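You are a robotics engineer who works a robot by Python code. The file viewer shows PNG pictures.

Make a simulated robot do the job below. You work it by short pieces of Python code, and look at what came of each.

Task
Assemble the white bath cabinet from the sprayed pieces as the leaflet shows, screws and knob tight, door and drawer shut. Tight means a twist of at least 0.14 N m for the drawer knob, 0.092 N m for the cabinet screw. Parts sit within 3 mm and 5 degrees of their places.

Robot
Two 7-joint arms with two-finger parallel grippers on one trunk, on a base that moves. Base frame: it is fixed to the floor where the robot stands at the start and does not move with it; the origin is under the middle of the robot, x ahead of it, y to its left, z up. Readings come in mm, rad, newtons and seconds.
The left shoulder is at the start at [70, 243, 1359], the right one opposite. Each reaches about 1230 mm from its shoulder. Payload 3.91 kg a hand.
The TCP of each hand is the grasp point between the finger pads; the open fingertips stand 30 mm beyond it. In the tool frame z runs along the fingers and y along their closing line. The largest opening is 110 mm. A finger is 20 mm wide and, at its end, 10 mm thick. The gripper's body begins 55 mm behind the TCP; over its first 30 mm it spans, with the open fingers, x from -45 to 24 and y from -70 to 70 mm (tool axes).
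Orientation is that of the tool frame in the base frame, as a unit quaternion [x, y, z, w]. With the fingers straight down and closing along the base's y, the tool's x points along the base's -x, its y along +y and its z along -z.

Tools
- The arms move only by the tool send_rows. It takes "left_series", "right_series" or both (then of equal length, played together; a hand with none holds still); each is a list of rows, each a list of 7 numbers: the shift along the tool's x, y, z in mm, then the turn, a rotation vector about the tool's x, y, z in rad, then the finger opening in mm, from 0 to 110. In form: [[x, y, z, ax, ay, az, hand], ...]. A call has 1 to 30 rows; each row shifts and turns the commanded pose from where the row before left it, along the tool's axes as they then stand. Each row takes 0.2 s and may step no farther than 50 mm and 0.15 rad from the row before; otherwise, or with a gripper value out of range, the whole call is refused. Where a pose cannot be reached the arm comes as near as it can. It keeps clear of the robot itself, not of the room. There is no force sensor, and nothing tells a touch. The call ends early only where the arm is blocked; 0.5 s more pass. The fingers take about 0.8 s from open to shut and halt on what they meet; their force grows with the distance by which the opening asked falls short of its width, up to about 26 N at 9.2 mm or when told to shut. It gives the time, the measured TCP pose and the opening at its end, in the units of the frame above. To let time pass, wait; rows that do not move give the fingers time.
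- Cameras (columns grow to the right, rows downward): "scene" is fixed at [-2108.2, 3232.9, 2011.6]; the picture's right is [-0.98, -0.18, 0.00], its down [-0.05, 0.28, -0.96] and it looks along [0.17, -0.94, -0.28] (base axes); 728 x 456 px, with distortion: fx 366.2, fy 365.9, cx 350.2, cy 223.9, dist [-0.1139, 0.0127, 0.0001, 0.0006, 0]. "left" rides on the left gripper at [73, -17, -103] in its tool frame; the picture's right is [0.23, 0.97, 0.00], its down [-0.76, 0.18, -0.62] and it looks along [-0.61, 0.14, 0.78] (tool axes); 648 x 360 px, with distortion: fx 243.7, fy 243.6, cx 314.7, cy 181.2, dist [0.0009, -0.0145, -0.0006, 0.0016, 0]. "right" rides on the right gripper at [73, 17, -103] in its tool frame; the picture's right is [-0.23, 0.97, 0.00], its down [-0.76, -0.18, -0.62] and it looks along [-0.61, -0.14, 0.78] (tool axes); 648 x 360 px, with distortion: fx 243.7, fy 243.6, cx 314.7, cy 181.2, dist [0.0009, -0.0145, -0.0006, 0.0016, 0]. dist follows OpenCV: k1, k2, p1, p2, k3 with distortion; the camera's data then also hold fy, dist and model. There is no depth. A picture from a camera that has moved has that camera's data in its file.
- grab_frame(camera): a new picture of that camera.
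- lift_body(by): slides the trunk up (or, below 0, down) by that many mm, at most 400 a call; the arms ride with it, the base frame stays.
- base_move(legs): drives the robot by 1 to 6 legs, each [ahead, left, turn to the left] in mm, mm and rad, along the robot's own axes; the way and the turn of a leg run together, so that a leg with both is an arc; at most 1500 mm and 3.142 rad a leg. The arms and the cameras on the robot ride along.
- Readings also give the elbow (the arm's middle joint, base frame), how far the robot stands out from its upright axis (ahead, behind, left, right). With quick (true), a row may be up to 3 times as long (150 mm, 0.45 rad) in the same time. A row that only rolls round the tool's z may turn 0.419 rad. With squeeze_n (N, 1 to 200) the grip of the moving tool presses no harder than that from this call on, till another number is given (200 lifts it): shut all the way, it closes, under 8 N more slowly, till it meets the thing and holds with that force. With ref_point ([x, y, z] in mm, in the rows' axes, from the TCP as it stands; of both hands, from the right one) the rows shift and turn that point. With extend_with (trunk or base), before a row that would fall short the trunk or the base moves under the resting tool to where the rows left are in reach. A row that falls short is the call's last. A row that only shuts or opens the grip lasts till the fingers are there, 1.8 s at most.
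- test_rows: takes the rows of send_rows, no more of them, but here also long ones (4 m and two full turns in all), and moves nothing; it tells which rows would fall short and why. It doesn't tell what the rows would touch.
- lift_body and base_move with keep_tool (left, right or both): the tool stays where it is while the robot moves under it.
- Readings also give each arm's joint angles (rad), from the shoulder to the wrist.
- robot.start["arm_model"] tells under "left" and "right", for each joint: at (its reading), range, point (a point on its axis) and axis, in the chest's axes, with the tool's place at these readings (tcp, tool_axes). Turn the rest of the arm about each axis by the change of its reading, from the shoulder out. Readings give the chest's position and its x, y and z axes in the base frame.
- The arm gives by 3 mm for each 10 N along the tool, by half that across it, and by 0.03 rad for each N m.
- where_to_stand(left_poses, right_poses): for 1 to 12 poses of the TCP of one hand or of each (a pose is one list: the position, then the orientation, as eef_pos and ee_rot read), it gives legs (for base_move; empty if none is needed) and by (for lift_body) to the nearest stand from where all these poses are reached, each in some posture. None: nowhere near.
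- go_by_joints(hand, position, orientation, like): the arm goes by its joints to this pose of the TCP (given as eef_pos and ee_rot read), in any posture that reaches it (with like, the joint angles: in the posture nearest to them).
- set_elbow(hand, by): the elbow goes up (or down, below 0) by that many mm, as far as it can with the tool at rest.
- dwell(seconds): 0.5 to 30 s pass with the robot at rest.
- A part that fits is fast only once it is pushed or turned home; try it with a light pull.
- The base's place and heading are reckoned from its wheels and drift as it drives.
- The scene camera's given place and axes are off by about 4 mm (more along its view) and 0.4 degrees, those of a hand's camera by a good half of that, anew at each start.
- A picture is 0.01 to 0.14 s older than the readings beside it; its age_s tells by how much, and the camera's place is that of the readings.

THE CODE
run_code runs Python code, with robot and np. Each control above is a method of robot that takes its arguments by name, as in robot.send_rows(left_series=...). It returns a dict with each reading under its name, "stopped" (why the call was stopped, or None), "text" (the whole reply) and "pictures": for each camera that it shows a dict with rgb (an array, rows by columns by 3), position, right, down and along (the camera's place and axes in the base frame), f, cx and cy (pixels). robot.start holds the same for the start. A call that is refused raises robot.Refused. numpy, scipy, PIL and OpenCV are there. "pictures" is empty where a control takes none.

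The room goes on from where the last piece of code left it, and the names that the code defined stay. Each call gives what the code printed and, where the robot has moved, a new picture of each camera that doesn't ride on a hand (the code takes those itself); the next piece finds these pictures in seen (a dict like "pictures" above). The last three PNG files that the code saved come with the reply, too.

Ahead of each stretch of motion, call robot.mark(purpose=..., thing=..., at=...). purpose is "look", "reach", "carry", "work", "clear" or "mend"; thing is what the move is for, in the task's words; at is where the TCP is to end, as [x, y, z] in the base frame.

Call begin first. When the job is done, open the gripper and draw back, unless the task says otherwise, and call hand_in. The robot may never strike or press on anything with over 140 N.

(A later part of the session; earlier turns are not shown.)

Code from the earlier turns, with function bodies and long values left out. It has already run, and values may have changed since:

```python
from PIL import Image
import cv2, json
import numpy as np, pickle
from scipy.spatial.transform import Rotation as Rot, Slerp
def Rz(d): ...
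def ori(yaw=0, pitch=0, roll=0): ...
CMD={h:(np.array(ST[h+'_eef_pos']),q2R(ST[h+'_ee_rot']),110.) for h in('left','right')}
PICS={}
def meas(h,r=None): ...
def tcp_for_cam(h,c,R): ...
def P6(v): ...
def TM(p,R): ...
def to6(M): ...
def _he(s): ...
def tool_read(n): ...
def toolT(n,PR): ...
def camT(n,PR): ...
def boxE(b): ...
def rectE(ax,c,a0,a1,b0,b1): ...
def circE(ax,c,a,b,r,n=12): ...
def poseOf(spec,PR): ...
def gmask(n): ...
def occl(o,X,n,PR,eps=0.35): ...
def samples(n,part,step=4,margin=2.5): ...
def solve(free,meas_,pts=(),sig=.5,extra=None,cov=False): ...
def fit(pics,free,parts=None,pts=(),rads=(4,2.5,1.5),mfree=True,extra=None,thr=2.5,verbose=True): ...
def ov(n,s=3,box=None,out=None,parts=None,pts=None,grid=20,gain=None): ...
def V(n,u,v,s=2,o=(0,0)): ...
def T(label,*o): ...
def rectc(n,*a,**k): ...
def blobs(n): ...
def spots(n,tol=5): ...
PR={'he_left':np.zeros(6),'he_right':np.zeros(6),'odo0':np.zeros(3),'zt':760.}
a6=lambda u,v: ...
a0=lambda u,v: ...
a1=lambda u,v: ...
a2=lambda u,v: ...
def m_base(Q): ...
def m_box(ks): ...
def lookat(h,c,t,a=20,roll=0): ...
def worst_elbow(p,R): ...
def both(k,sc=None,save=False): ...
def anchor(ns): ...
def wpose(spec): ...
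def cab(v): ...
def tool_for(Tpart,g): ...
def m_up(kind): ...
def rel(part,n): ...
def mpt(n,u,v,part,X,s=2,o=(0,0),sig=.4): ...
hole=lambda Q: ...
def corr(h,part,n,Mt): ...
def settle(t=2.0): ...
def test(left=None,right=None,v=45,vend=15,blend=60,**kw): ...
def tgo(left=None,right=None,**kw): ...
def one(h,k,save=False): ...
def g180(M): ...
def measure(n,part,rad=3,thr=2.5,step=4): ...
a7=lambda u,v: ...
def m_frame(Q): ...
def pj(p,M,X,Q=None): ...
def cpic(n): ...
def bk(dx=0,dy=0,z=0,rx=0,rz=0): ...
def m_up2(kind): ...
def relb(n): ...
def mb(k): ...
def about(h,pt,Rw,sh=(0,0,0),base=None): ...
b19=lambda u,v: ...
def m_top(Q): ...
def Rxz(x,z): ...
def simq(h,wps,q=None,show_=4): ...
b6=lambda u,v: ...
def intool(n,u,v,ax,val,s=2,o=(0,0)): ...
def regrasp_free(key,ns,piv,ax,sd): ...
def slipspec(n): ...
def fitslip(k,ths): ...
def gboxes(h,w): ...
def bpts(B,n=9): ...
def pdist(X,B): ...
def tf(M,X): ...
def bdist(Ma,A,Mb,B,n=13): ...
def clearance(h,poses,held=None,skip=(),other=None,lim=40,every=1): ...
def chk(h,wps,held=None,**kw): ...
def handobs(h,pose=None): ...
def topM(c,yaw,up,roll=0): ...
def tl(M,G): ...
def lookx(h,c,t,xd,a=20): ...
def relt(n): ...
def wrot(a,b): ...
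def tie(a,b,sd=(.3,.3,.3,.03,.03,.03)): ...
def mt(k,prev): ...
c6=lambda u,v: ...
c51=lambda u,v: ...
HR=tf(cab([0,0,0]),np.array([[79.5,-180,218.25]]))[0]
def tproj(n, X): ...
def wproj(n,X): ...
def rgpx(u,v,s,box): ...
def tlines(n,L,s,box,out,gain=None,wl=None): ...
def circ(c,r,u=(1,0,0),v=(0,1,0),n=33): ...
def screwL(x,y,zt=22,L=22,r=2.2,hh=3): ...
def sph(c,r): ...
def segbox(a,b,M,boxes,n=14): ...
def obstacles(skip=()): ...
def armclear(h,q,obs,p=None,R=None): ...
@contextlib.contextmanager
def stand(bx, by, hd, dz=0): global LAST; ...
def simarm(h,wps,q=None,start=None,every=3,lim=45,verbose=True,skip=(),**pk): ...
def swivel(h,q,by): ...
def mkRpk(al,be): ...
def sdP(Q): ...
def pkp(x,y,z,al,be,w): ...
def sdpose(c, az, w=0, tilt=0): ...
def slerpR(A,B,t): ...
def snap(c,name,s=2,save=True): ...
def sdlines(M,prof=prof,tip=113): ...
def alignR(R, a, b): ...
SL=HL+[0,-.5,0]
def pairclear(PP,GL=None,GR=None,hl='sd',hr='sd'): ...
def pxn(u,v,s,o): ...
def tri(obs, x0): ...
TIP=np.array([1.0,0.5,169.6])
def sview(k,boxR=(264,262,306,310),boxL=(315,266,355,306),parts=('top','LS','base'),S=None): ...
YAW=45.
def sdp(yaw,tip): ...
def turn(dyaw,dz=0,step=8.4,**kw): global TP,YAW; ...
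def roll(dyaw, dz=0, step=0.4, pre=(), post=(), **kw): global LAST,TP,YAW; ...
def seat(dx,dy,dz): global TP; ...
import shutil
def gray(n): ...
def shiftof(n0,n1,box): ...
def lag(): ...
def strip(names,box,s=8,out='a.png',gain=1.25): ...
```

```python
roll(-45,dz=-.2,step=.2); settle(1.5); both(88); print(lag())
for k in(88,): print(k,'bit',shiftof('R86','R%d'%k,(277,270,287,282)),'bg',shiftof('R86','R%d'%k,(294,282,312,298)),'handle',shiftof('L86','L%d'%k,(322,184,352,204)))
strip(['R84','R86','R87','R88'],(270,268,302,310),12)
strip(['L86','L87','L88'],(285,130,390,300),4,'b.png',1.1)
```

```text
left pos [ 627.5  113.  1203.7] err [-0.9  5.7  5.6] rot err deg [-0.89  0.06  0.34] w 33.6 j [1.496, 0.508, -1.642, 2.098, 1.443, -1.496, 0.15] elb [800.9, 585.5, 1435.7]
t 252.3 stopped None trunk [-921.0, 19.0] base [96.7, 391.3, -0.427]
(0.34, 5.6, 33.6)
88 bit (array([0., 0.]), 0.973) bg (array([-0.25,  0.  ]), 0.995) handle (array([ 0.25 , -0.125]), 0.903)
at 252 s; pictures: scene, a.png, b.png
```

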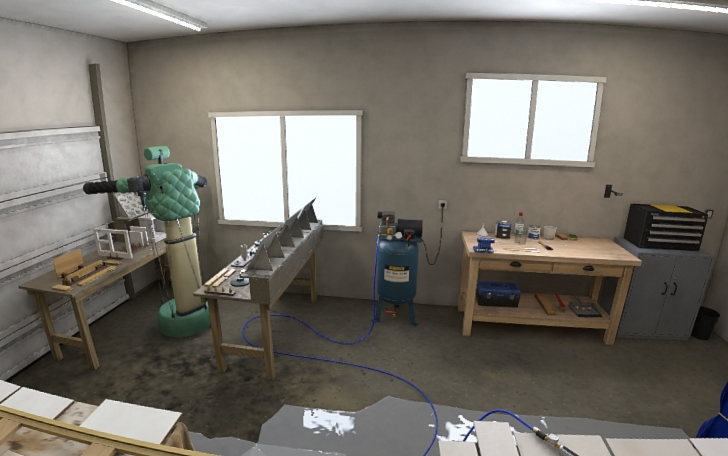

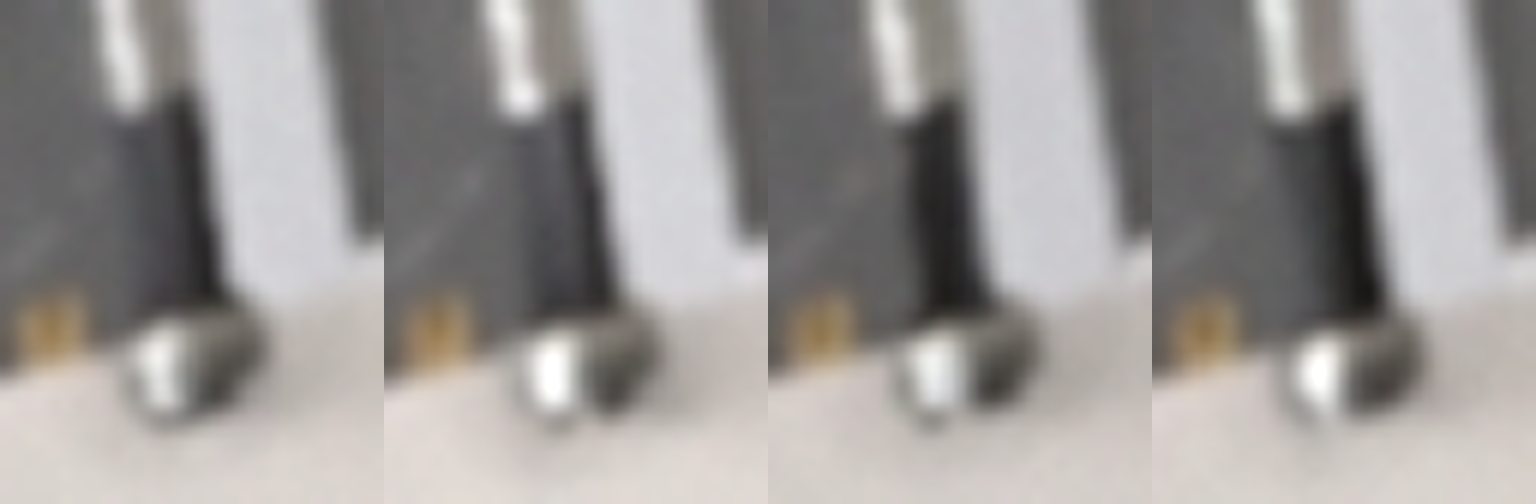

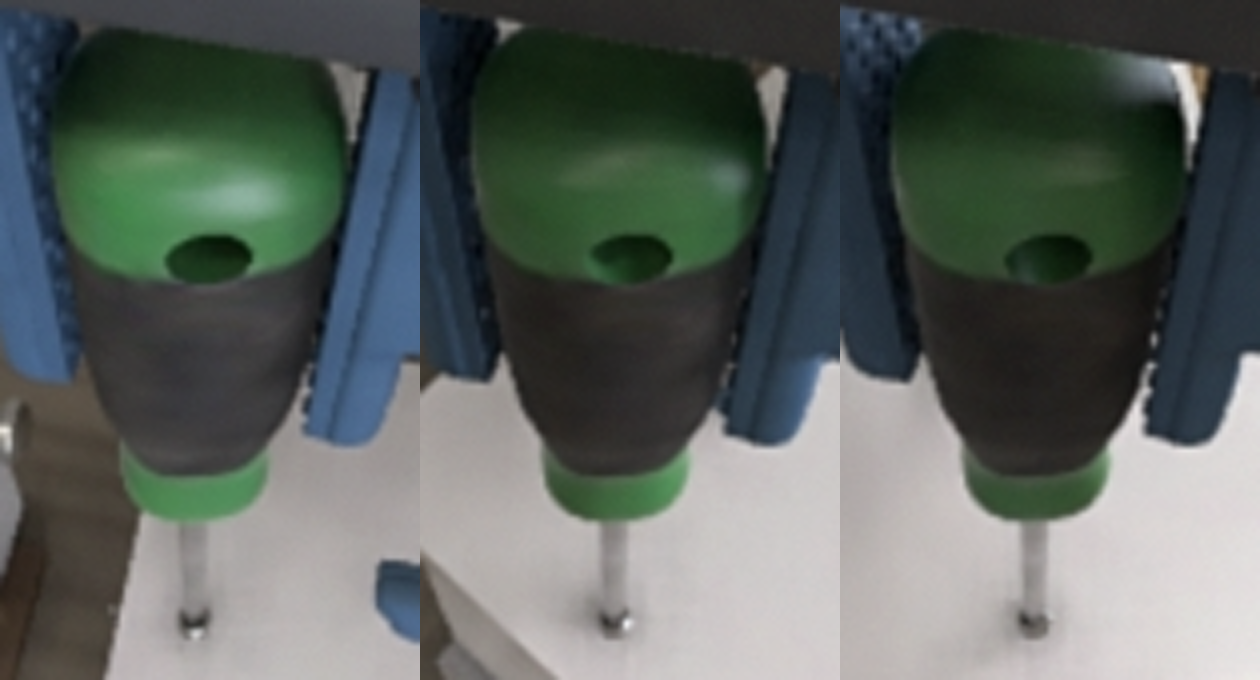

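```python
yaws={74:45,75:45,76:45,77:-75,78:-273,79:1,80:1,81:-275,82:-1,83:-221,84:-277,85:-3,86:-3,87:-63,88:-108}
print(YAW)
fit(['L86','L87','L88','R86','R87','R88'],{},parts=['top','LS','base'],verbose=False)
for k,y in yaws.items():
    M=toolT('L%d'%k,PR); Mr=tool_read('L%d'%k)
    f=lambda R:np.degrees(Rot.from_matrix(R@ori(y).T).as_rotvec())
    g=PICS['L%d'%k]['rgb'][::-1,::-1].astype(float)
    print(k,y,'vision',f(M[:3,:3]).round(2),'read',f(Mr[:3,:3]).round(2),'tip',tf(M,TIP[None])[0].round(2))
strip(['L%d'%k for k in(74,76,77,78,80,81)],(318,180,356,208),8,'a.png',1.5)
strip(['L%d'%k for k in(83,84,85,86,87,88)],(318,180,356,208),8,'b.png',1.5)
Image.fromarray(np.vstack([np.array(Image.open('a.png')),np.array(Image.open('b.png'))])).save('a.png')
```

```text
-108.0
74 45 vision [ 0.34 -0.06 -0.41] read [ 0.22 -0.17  0.01] tip [ 628.55  106.21 1055.56]
75 45 vision [-0.08 -0.09  0.06] read [-0.18 -0.17  0.38] tip [ 625.76  107.   1043.25]
76 45 vision [-0.18  0.06  0.02] read [-0.3  -0.05  0.47] tip [ 626.41  107.4  1040.48]
77 -75 vision [-0.38 -0.14 -0.11] read [-0.57 -0.13  0.31] tip [ 626.19  106.91 1039.5 ]
78 -273 vision [-0.6  -0.01  0.15] read [-0.55  0.05  0.61] tip [ 625.72  107.56 1038.38]
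79 1 vision [-0.1  -0.17 -0.02] read [-0.21 -0.18  0.42] tip [ 624.6   107.66 1044.18]
80 1 vision [-0.27  0.03 -0.14] read [-0.33 -0.01  0.3 ] tip [ 625.99  106.96 1039.41]
81 -275 vision [-0.3   0.25 -0.02] read [-0.26  0.27  0.38] tip [ 625.89  107.17 1036.94]
82 -1 vision [-0.19  0.02 -0.04] read [-0.18 -0.03  0.37] tip [ 626.88  107.03 1042.64]
83 -221 vision [-0.32 -0.   -0.17] read [-0.36  0.    0.3 ] tip [ 625.25  107.19 1034.94]
84 -277 vision [-0.4   0.16 -0.17] read [-0.4   0.06  0.16] tip [ 625.84  107.12 1035.27]
85 -3 vision [-0.2  -0.22 -0.13] read [-0.07 -0.15  0.28] tip [ 624.97  106.58 1040.51]
86 -3 vision [-0.23 -0.05 -0.19] read [-0.34  0.03  0.23] tip [ 626.04  107.01 1034.72]
87 -63 vision [-0.44  0.07  0.05] read [-0.65  0.03  0.54] tip [ 626.37  106.87 1035.34]
88 -108 vision [-0.6  -0.06 -0.02] read [-0.92  0.04  0.43] tip [ 626.27  106.33 1034.06]
at 252 s; pictures: b.png, a.png
```

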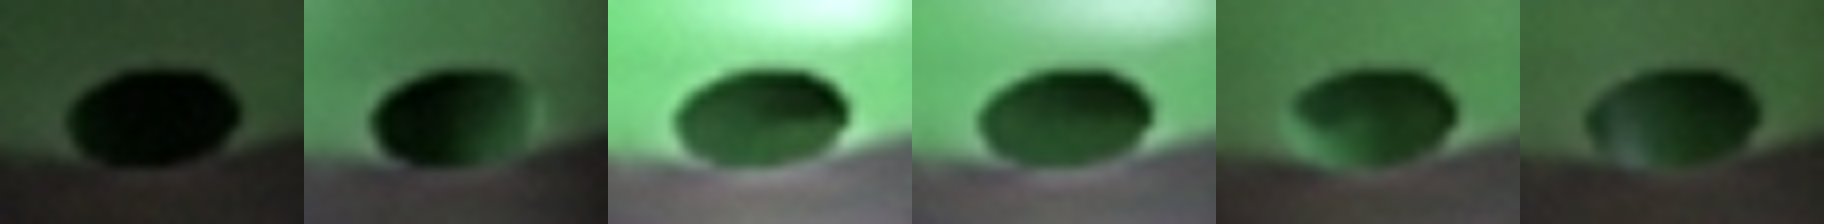

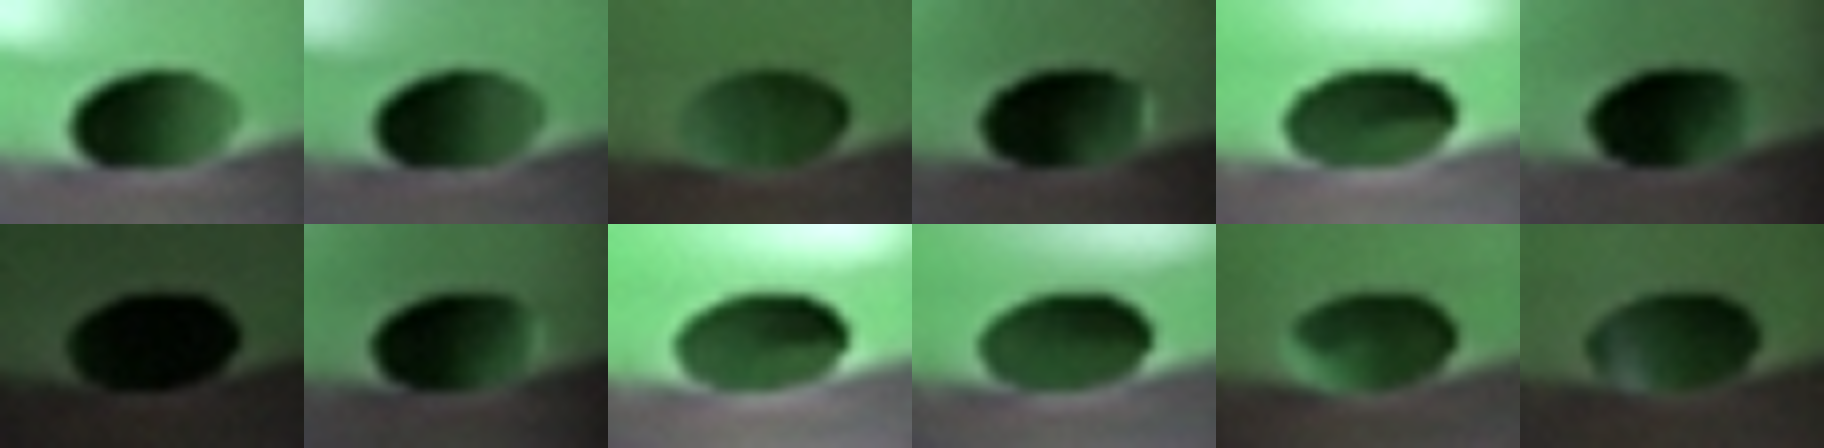

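```python
def tcheck(k,ref=86,S=None):
    settle(1.5); ns=both(k); fit(ns,{},parts=['top','LS','RS','base'],verbose=False); M=toolT(ns[0],PR)
    print(k,'yaw',YAW,'lag read',lag(),'vision',np.degrees(Rot.from_matrix(M[:3,:3]@ori(YAW).T).as_rotvec()).round(2),'tip',tf(M,TIP[None])[0].round(2)); return ns
roll(-55,dz=0,step=.2); tcheck(89)
print('bit',shiftof('R86','R89',(277,270,287,282)),'bg',shiftof('R86','R89',(294,282,312,298)))
strip(['R86','R87','R88','R89'],(270,268,302,310),12)
strip(['L87','L88','L89'],(285,130,390,300),4,'b.png',1.1)
```

```text
left pos [ 627.6  113.2 1203.4] err [-0.5  4.9  5.3] rot err deg [-0.5   0.27  0.72] w 33.6 j [1.538, 0.504, -1.682, 2.096, 1.471, -1.463, -0.803] elb [806.2, 583.8, 1450.4]
t 253.8 stopped None trunk [-921.0, 19.0] base [96.7, 391.3, -0.427]
89 yaw -163.0 lag read (0.72, 5.3, 33.6) vision [-0.51  0.13  0.22] tip [ 625.41  107.22 1033.82]
bit (array([0.25 , 0.375]), 0.936) bg (array([-0.25 ,  0.125]), 0.996)
at 254 s; pictures: scene, a.png, b.png
```

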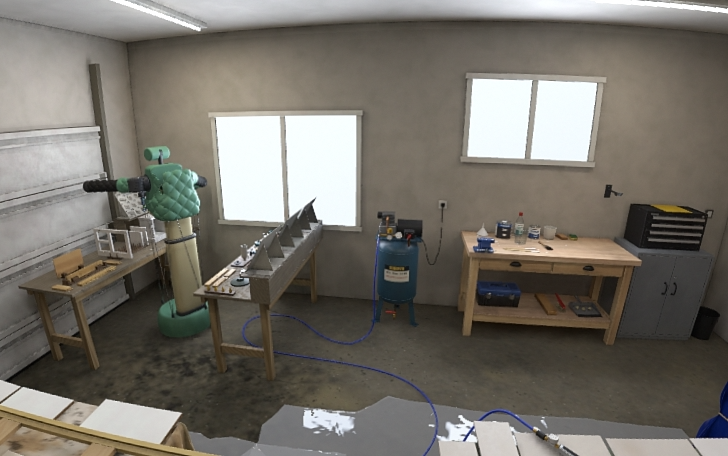

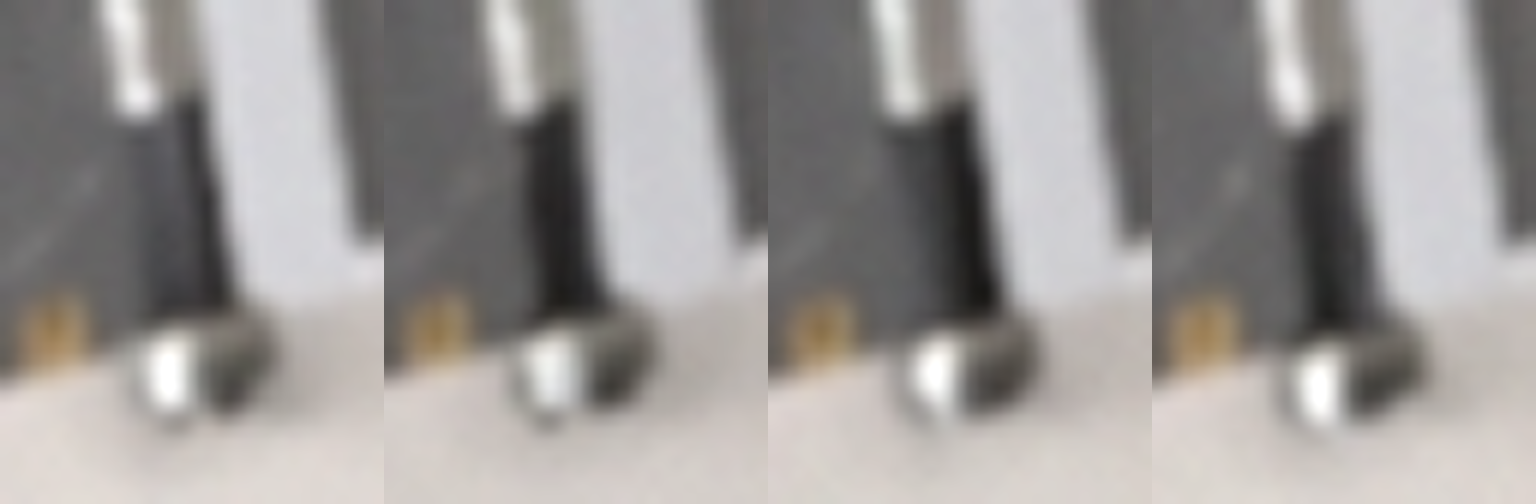

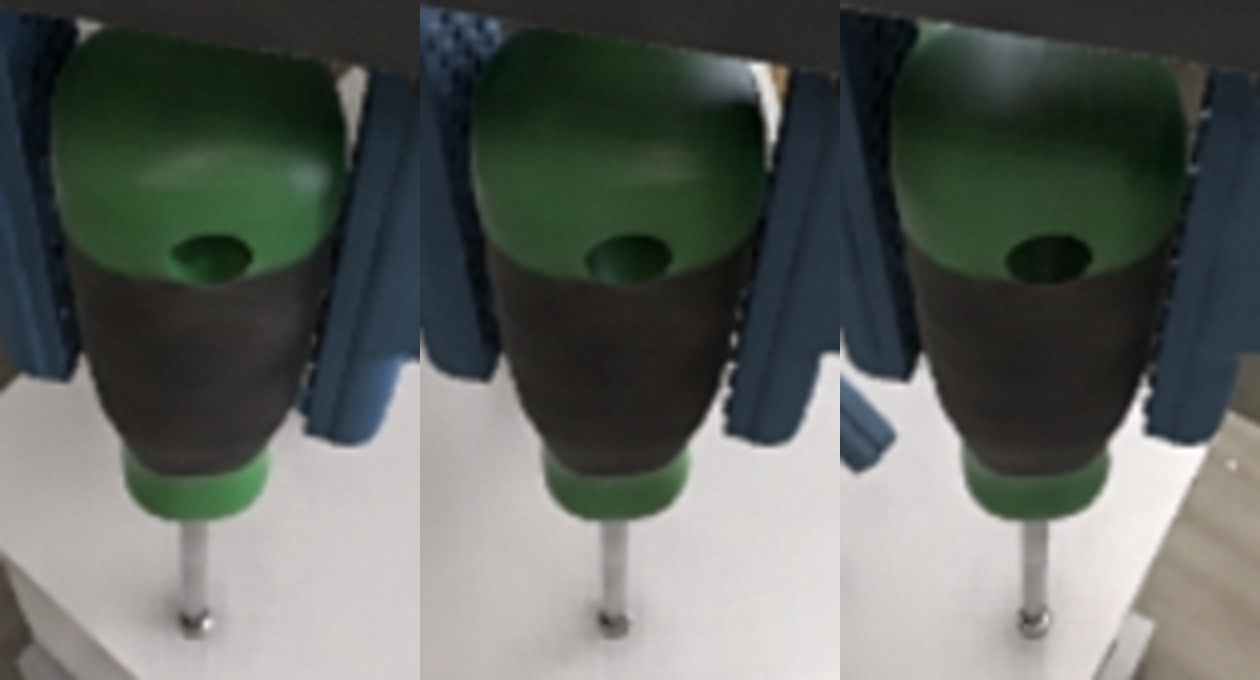

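```python
roll(-35,dz=0,step=.16); tcheck(90)
print('bit',shiftof('R86','R90',(277,270,287,282)),'bg',shiftof('R86','R90',(294,282,312,298)))
strip(['R87','R88','R89','R90'],(270,268,302,310),12)
strip(['L88','L89','L90'],(285,130,390,300),4,'b.png',1.1)
```

```text
left pos [ 627.8  115.1 1202.5] err [-0.6  6.2  4.4] rot err deg [-0.7  -0.01  0.51] w 33.6 j [1.546, 0.506, -1.7, 2.1, 1.466, -1.449, -1.412] elb [804.9, 586.3, 1456.7]
t 255.0 stopped None trunk [-916.0, 24.0] base [96.6, 391.4, -0.427]
90 yaw -198.0 lag read (0.51, 4.4, 33.6) vision [-0.91  0.11  0.14] tip [ 628.03  106.27 1037.13]
bit (array([0.25, 2.  ]), 0.97) bg (array([-0.25,  0.5 ]), 0.994)
at 255 s; pictures: scene, a.png, b.png
```

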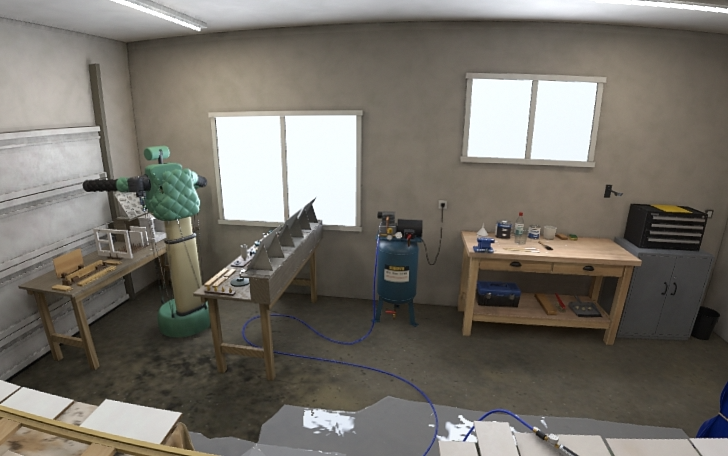

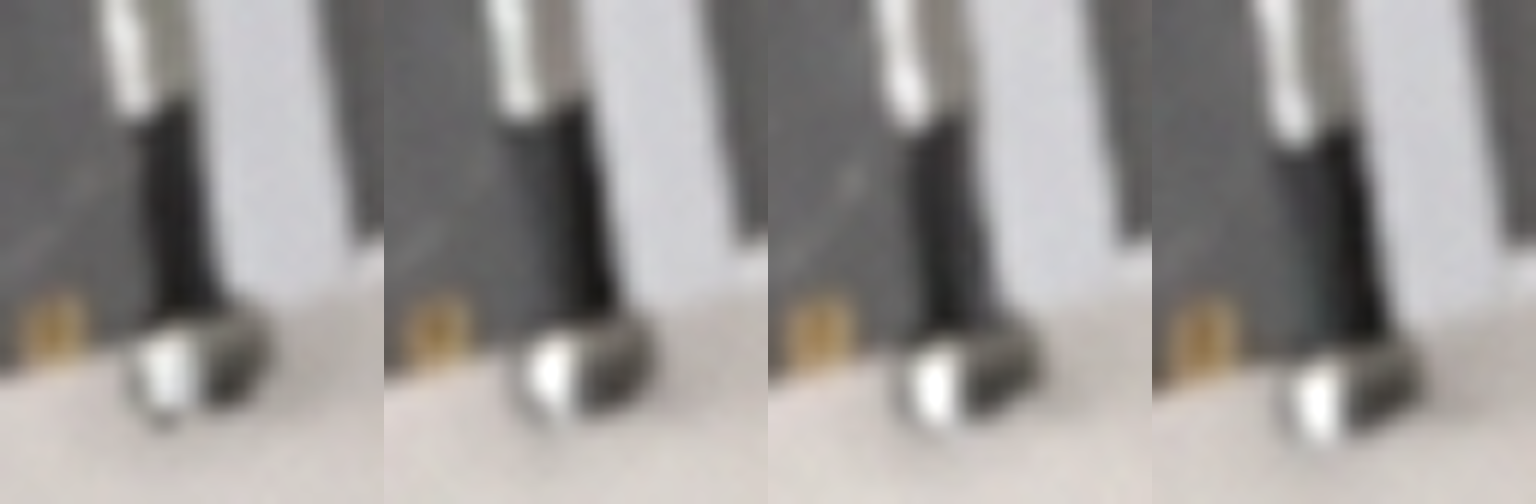

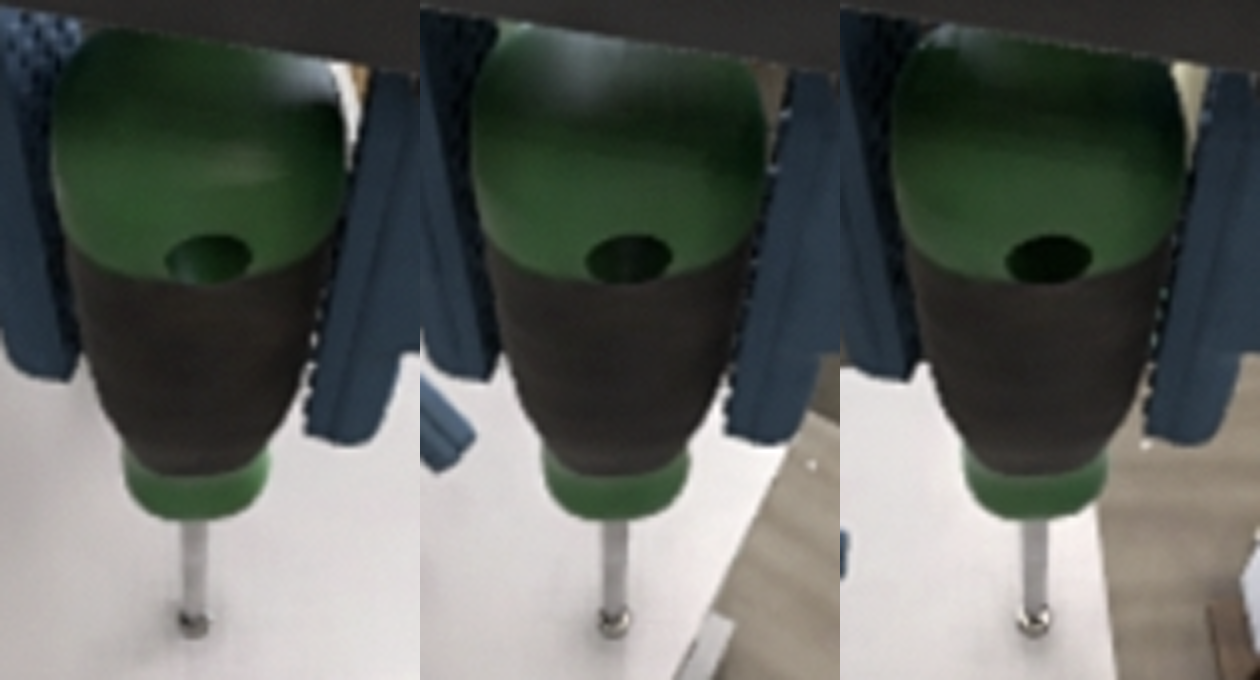

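```python
from scipy.ndimage import gaussian_filter1d,map_coordinates
def edge_v(g,u,v0,v1,sign):
    vs=np.arange(v0,v1,.05); pr=np.mean([map_coordinates(g,[vs,np.full_like(vs,x)],order=3) for x in np.atleast_1d(u)],axis=0)
    d=sign*np.gradient(gaussian_filter1d(pr,10)); return vs[d.argmax()]
cum={76:0,77:120,78:318,80:318,81:594,83:814,84:870,86:870,87:930,88:975,89:1030,90:1065}
def bith(n,u0=282.5,v0=262,v1=284):
    g=gray(n); vb=edge_v(g,np.linspace(u0-2.5,u0+2,7),v0,v1,-1)
    us=np.r_[np.arange(215,268,3)]; ve=[edge_v(g,u,301.3-(u-264)*.262-5,301.3-(u-264)*.262+5,1) for u in us]
    us2=np.arange(301,334,3); ve2=[edge_v(g,u,301.3-(u-264)*.30-5,301.3-(u-264)*.30+5,1) for u in us2]
    a=np.polyfit(us,ve,1); return vb,np.polyval(a,283),np.std(ve-np.polyval(a,us))
for k,a in cum.items():
    vb,ve,sd=bith('R%d'%k); print(k,a,round(vb,2),round(ve,2),round(sd,2),'h mm',round((ve-vb)/1.42,2), 'fit',wproj('R%d'%k,SL).round(2))
```

```text
76 0 268.55 295.61 0.1 h mm 19.06 fit [[285.68 301.52]]
77 120 270.5 295.67 0.1 h mm 17.73 fit [[285.41 301.58]]
78 318 270.15 294.03 0.1 h mm 16.82 fit [[285.87 299.67]]
80 318 272.1 295.58 0.11 h mm 16.54 fit [[285.49 301.55]]
81 594 275.2 296.31 0.12 h mm 14.87 fit [[285.49 302.54]]
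83 814 276.0 295.77 0.08 h mm 13.92 fit [[285.61 301.64]]
84 870 276.4 295.55 0.11 h mm 13.49 fit [[285.3 301.6]]
86 870 277.0 295.97 0.13 h mm 13.36 fit [[286.32 301.75]]
87 930 276.95 295.59 0.1 h mm 13.13 fit [[285.64 301.5 ]]
88 975 277.2 295.75 0.12 h mm 13.06 fit [[285.83 301.63]]
89 1030 277.9 295.93 0.12 h mm 12.7 fit [[285.97 301.73]]
90 1065 279.25 296.56 0.14 h mm 12.19 fit [[286.21 302.7 ]]
at 255 s; pictures: none, as the robot has not moved
```

```python
roll(-40,dz=-.4,step=.18); tcheck(91)
vb,ve,sd=bith('R91'); print((ve-vb)/1.42)
strip(['R88','R89','R90','R91'],(270,268,302,310),12)
strip(['L89','L90','L91'],(285,130,390,300),4,'b.png',1.1)
```

```text
left pos [ 629.   113.5 1202.6] err [-0.1  4.3  4.9] rot err deg [-0.3   0.17  0.87] w 33.6 j [1.583, 0.501, -1.719, 2.098, 1.499, -1.433, -2.108] elb [807.7, 578.9, 1463.4]
t 256.2 stopped None trunk [-916.0, 24.0] base [96.7, 391.3, -0.427]
91 yaw -238.0 lag read (0.87, 4.9, 33.6) vision [-0.29  0.21  0.36] tip [ 625.83  106.5  1033.9 ]
12.135375998680232
at 256 s; pictures: scene, a.png, b.png
```

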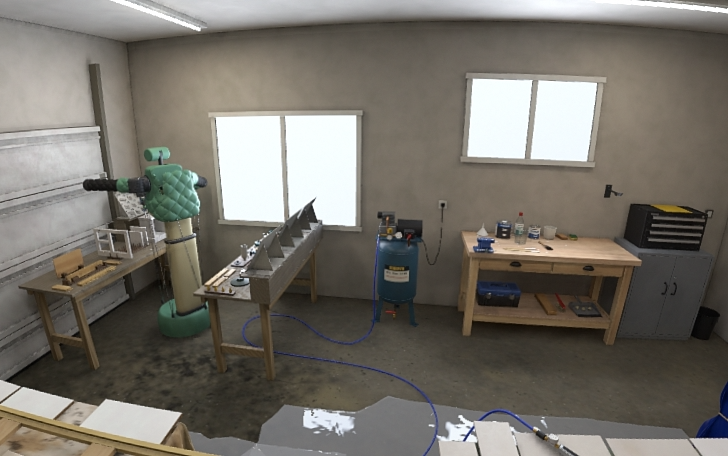

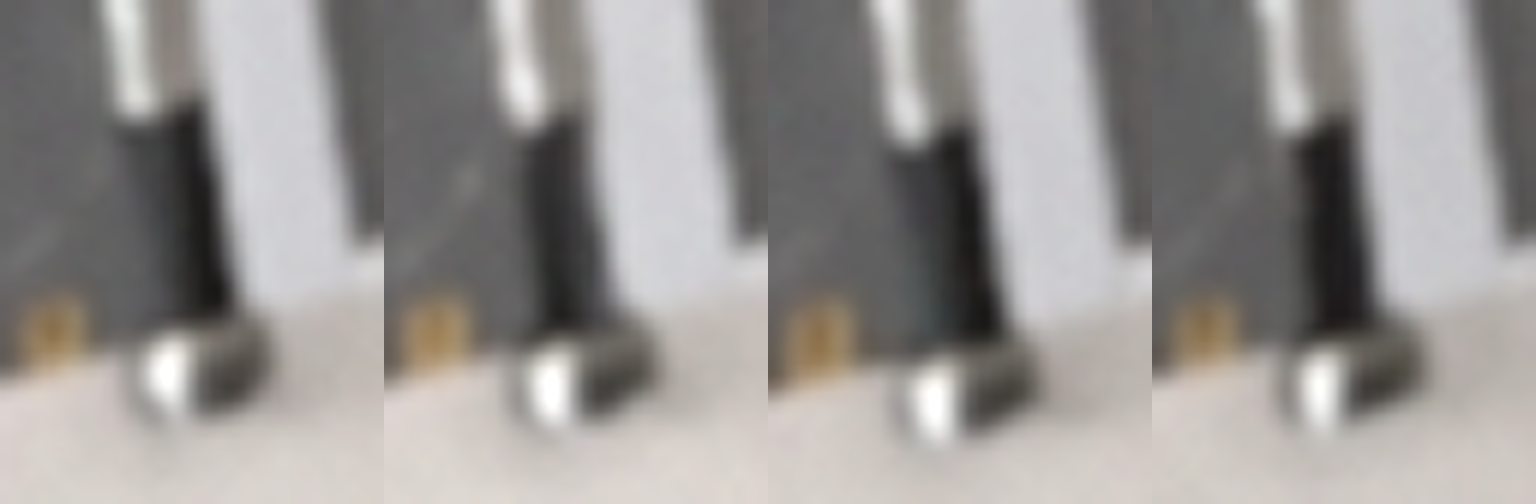

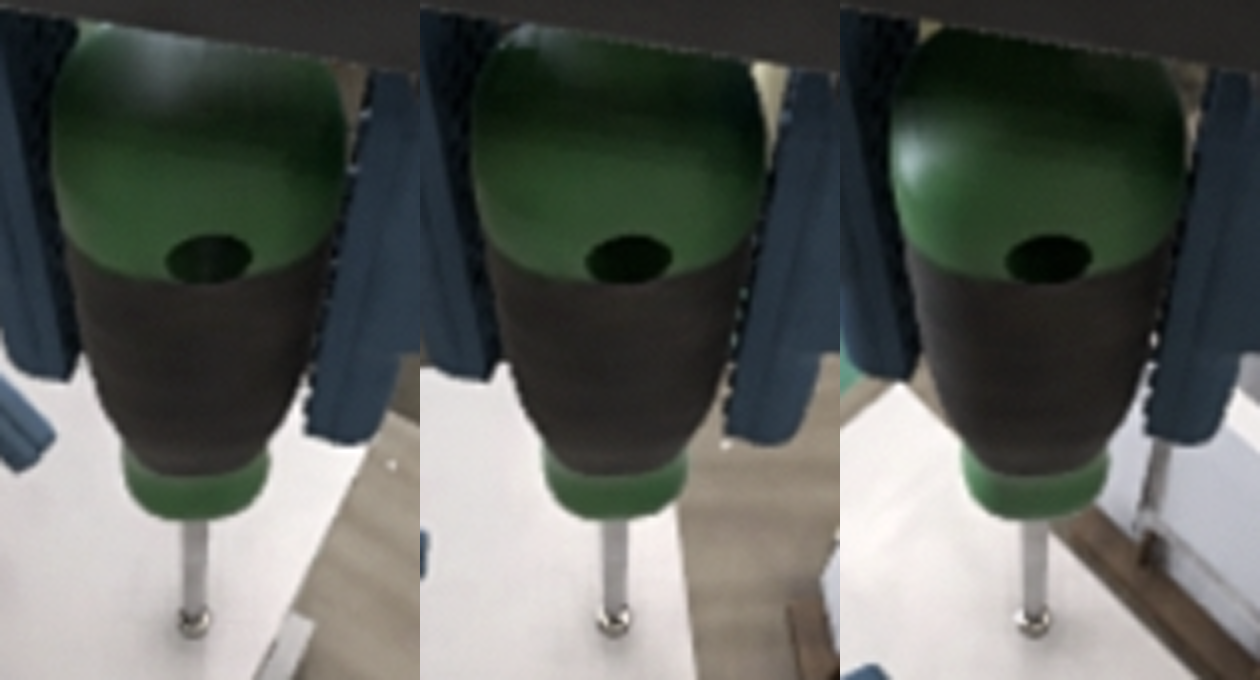

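```python
roll(-35,dz=0,step=.16); tcheck(92)
vb,ve,sd=bith('R92'); print((ve-vb)/1.42)
strip(['R89','R90','R91','R92'],(270,268,302,310),12)
strip(['L90','L91','L92'],(285,130,390,300),4,'b.png',1.1)
```

```text
left pos [ 630.3  113.4 1202.1] err [0.6 4.3 4.4] rot err deg [-0.56  0.26  0.57] w 33.6 j [1.583, 0.504, -1.724, 2.096, 1.497, -1.426, -2.726] elb [807.7, 581.7, 1466.3]
t 257.5 stopped None trunk [-910.0, 30.0] base [96.6, 391.4, -0.427]
92 yaw -273.0 lag read (0.57, 4.4, 33.6) vision [-0.51  0.31  0.06] tip [ 626.17  106.63 1033.99]
11.782027839549949
at 257 s; pictures: scene, a.png, b.png
```

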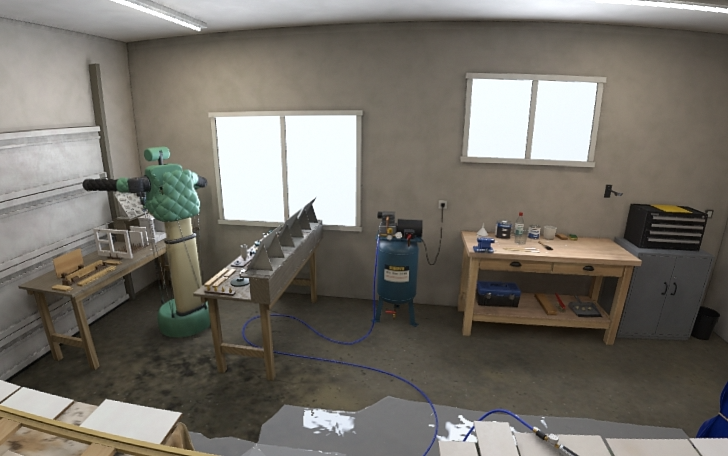

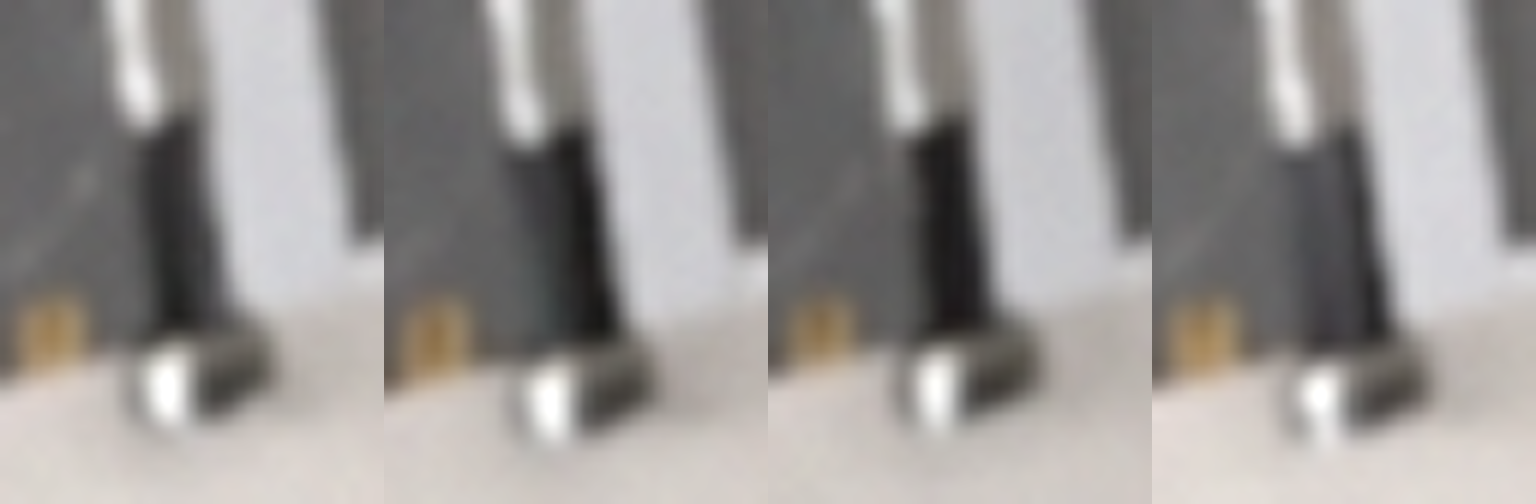

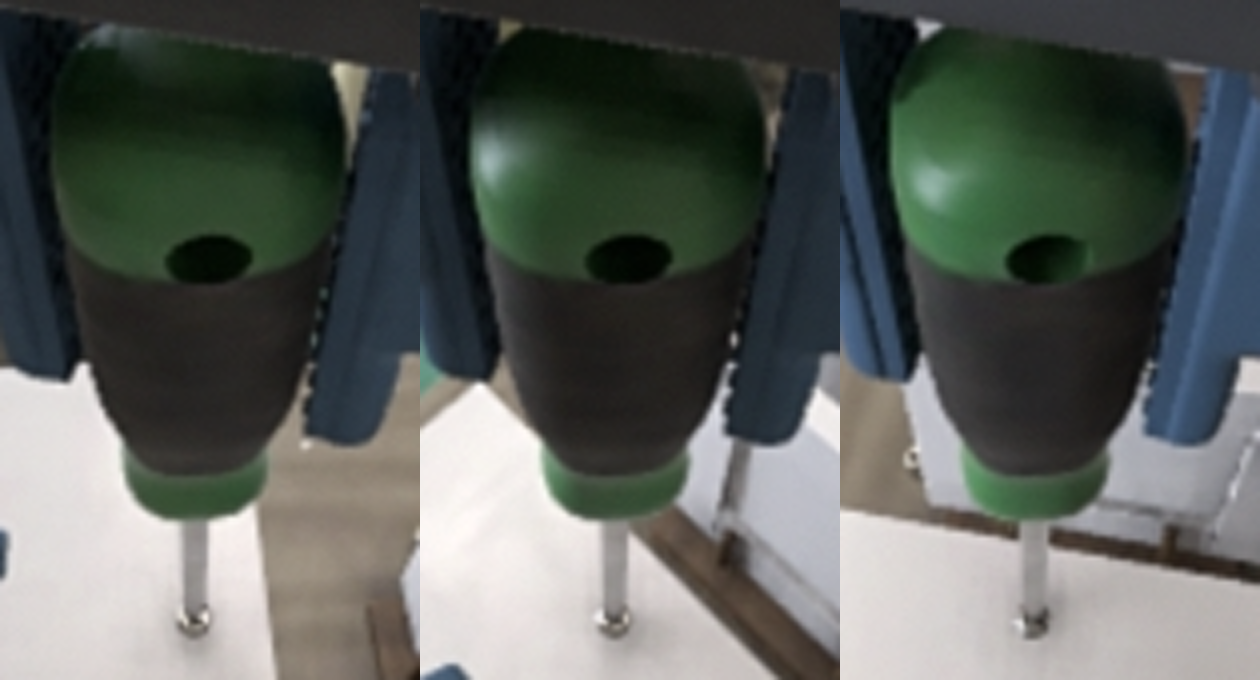

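```python
roll(274,step=.40,pre=(5,4.3))
ns=sview(93,boxR=(264,266,306,314))
```

```text
left pos [ 631.3  111.5 1206.4] err [ 1.1  3.9 -0.6] rot err deg [-0.23 -0.    0.26] w 33.6 j [1.501, 0.508, -1.623, 2.094, 1.463, -1.524, 2.047] elb [801.1, 583.8, 1427.6]
t 260.9 stopped None trunk [-910.0, 30.0] base [96.7, 391.3, -0.427]
tip est [[ 627.42  107.54 1037.05]] cmd tip [ 629.18  108.09 1037.4 ]
at 261 s; pictures: scene, a.png, b.png
```

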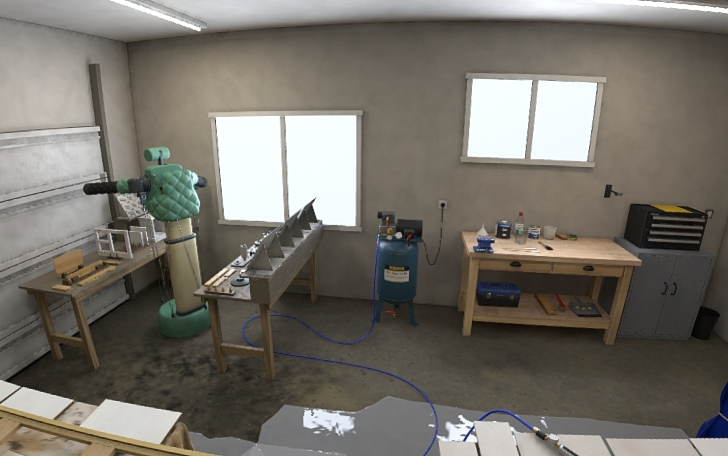

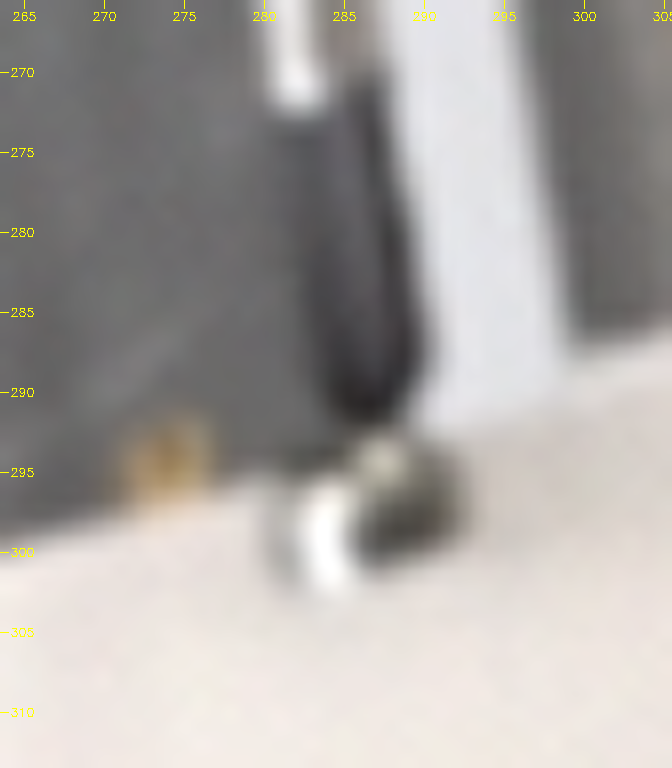

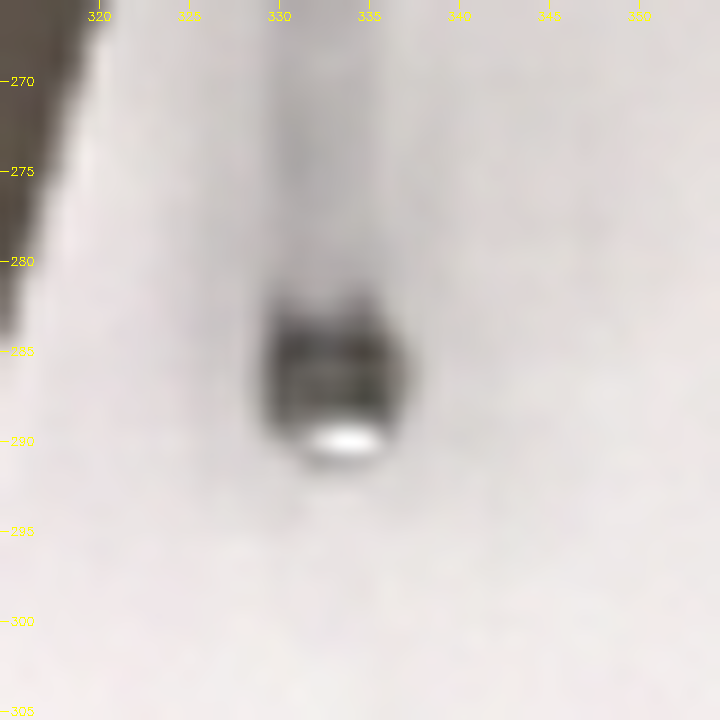

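```python
seat(-.7,-.7,-8.8)
roll(-138,dz=-.75,step=.27); tcheck(94)
vb,ve,sd=bith('R94',v1=286); h94=(ve-vb)/1.42; print(h94)
strip(['R92','R94'],(270,268,302,310),12)
strip(['L92','L94'],(285,130,390,300),4,'b.png',1.1)
```

```text
left pos [ 627.4  113.  1201.6] err [-0.   5.9  4.1] rot err deg [-0.64 -0.25  1.77] w 33.8 j [1.569, 0.506, -1.693, 2.103, 1.491, -1.456, -0.325] elb [806.7, 585.3, 1451.2]
t 264.4 stopped None trunk [-910.0, 30.0] base [96.7, 391.3, -0.427]
94 yaw -137.0 lag read (1.77, 4.1, 33.8) vision [-0.47 -0.18  1.36] tip [ 626.95  107.65 1032.27]
12.19056090931358
at 264 s; pictures: scene, a.png, b.png
```

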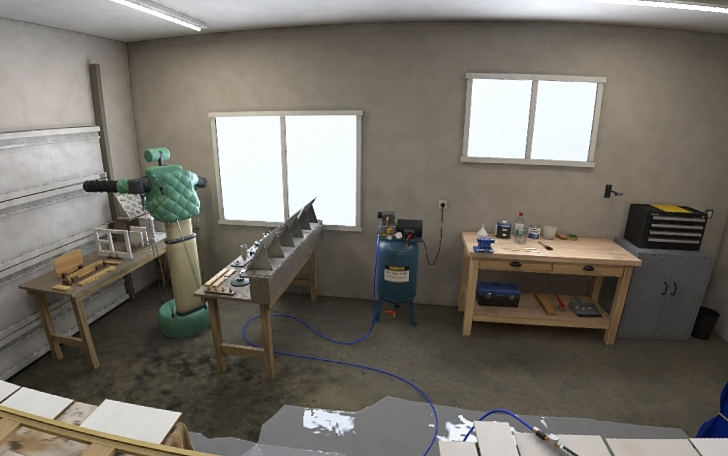

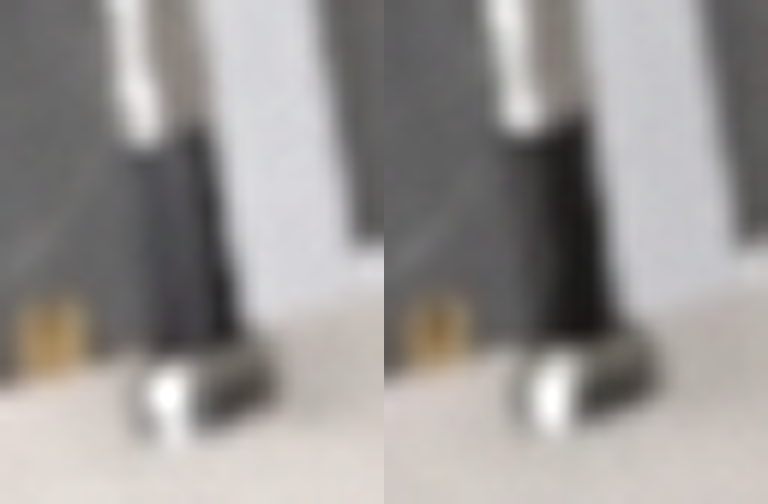

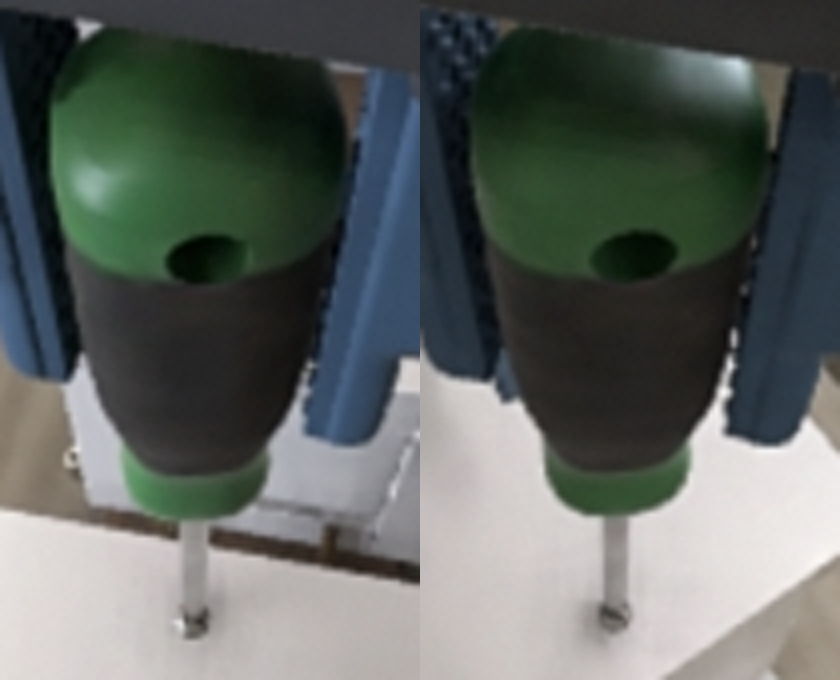

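```python
anchor(['R94'])
SR=HR+[.2,0,0]
pR,RR,_=CMD['right']
def Rob(az,pitch): a=np.radians(az);b=np.radians(pitch); return Rxz([0,0,-1],[np.cos(a)*np.cos(b),np.sin(a)*np.cos(b),-np.sin(b)])
for az,cam in ((5,[440,-262,1074.]),(-12,[440,-210,1074.]),(-25,[452,-170,1074.])):
    Ro=Rob(az,27); po=tcp_for_cam('right',np.array(cam),Ro)
    wr_=[(np.array([600,-10,1115.]),Rob(55,27),60),(np.array([560,-120,1115.]),Rob(20,27),60),(po,Ro,70)]
    print('==',az,po.round())
    q2,P2=simarm('right',wr_,every=3); clearance('right',P2)
```

```text
right true-cmd [ 1.24 -0.57  1.71] [-0.11 -0.19 -0.27]
== 5 [ 566. -268. 1092.]
0 [ 650.   28. 1100.] [ 1.21  0.9  -1.64  1.87  2.41 -0.77 -1.46] 0.0 [ 198. -372. 1326.]
3 [ 606.   -9. 1113.] [ 1.26  1.08 -1.74  2.06  2.29 -0.39 -1.22] 0.0 [ 111. -397. 1363.]
6 [ 576.  -76. 1115.] [ 1.66  1.16 -2.26  2.18  2.28  0.07 -1.02] 0.0 [  75. -408. 1454.]
9 [ 563. -185. 1105.] [ 1.82  1.23 -2.47  2.15  2.49  0.29 -1.08] 0.0 [  31. -407. 1478.]
12 [ 566. -268. 1092.] [ 1.8   1.27 -2.45  2.04  2.49  0.29 -1.03] 0.0 [   9. -406. 1470.]
right n 13 ikerr 0.0 margin 0.09 arm clear {'wall': (7, 6)}
right 13 {('fingers', 'top'): (np.float64(37.6), 12), ('body', 'top'): (np.float64(23.1), 0), ('body', 'DV'): (np.float64(34.7), 0)}
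== -12 [ 559. -253. 1092.]
0 [ 651.   28. 1100.] [ 1.21  0.9  -1.64  1.86  2.41 -0.77 -1.47] 0.0 [ 199. -372. 1326.]
3 [ 609.   -5. 1112.] [ 1.25  1.07 -1.73  2.05  2.3  -0.42 -1.24] 0.0 [ 117. -395. 1360.]
6 [ 580.  -65. 1115.] [ 1.58  1.16 -2.16  2.16  2.22 -0.   -1.  ] 0.0 [  76. -407. 1439.]
9 [ 561. -138. 1111.] [ 1.85  1.18 -2.51  2.21  2.52  0.36 -1.12] 0.0 [  57. -407. 1489.]
12 [ 559. -226. 1097.] [ 1.86  1.19 -2.56  2.17  2.72  0.62 -1.13] 0.0 [  47. -407. 1489.]
14 [ 559. -253. 1092.] [ 1.85  1.19 -2.55  2.15  2.78  0.69 -1.12] 0.0 [  48. -407. 1487.]
right n 15 ikerr 0.0 margin 0.01 arm clear {'wall': (7, 7)}
right 15 {('fingers', 'top'): (np.float64(37.6), 14), ('body', 'top'): (np.float64(23.0), 0), ('body', 'DV'): (np.float64(34.6), 0)}
== -25 [ 558. -238. 1092.]
0 [ 650.   28. 1100.] [ 1.21  0.9  -1.64  1.86  2.41 -0.77 -1.47] 0.0 [ 198. -372. 1326.]
3 [ 607.   -8. 1112.] [ 1.26  1.08 -1.74  2.06  2.29 -0.39 -1.23] 0.0 [ 112. -396. 1363.]
6 [ 577.  -73. 1115.] [ 1.64  1.16 -2.24  2.17  2.26  0.05 -1.02] 0.0 [  75. -408. 1451.]
9 [ 560. -141. 1111.] [ 1.85  1.17 -2.53  2.23  2.58  0.43 -1.14] 0.0 [  62. -407. 1492.]
12 [ 559. -201. 1099.] [ 1.84  1.14 -2.54  2.22  2.81  0.79 -1.13] 0.0 [  74. -407. 1491.]
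15 [ 558. -238. 1092.] [ 1.81  1.11 -2.56  2.2   2.85  1.   -1.02] 13.4 [  94. -406. 1489.]
right n 16 ikerr 13.4 margin 0.01 arm clear {'wall': (7, 6)}
right 16 {('fingers', 'top'): (np.float64(37.6), 15), ('body', 'top'): (np.float64(23.1), 0), ('body', 'DV'): (np.float64(34.7), 0)}
at 264 s; pictures: none, as the robot has not moved
```

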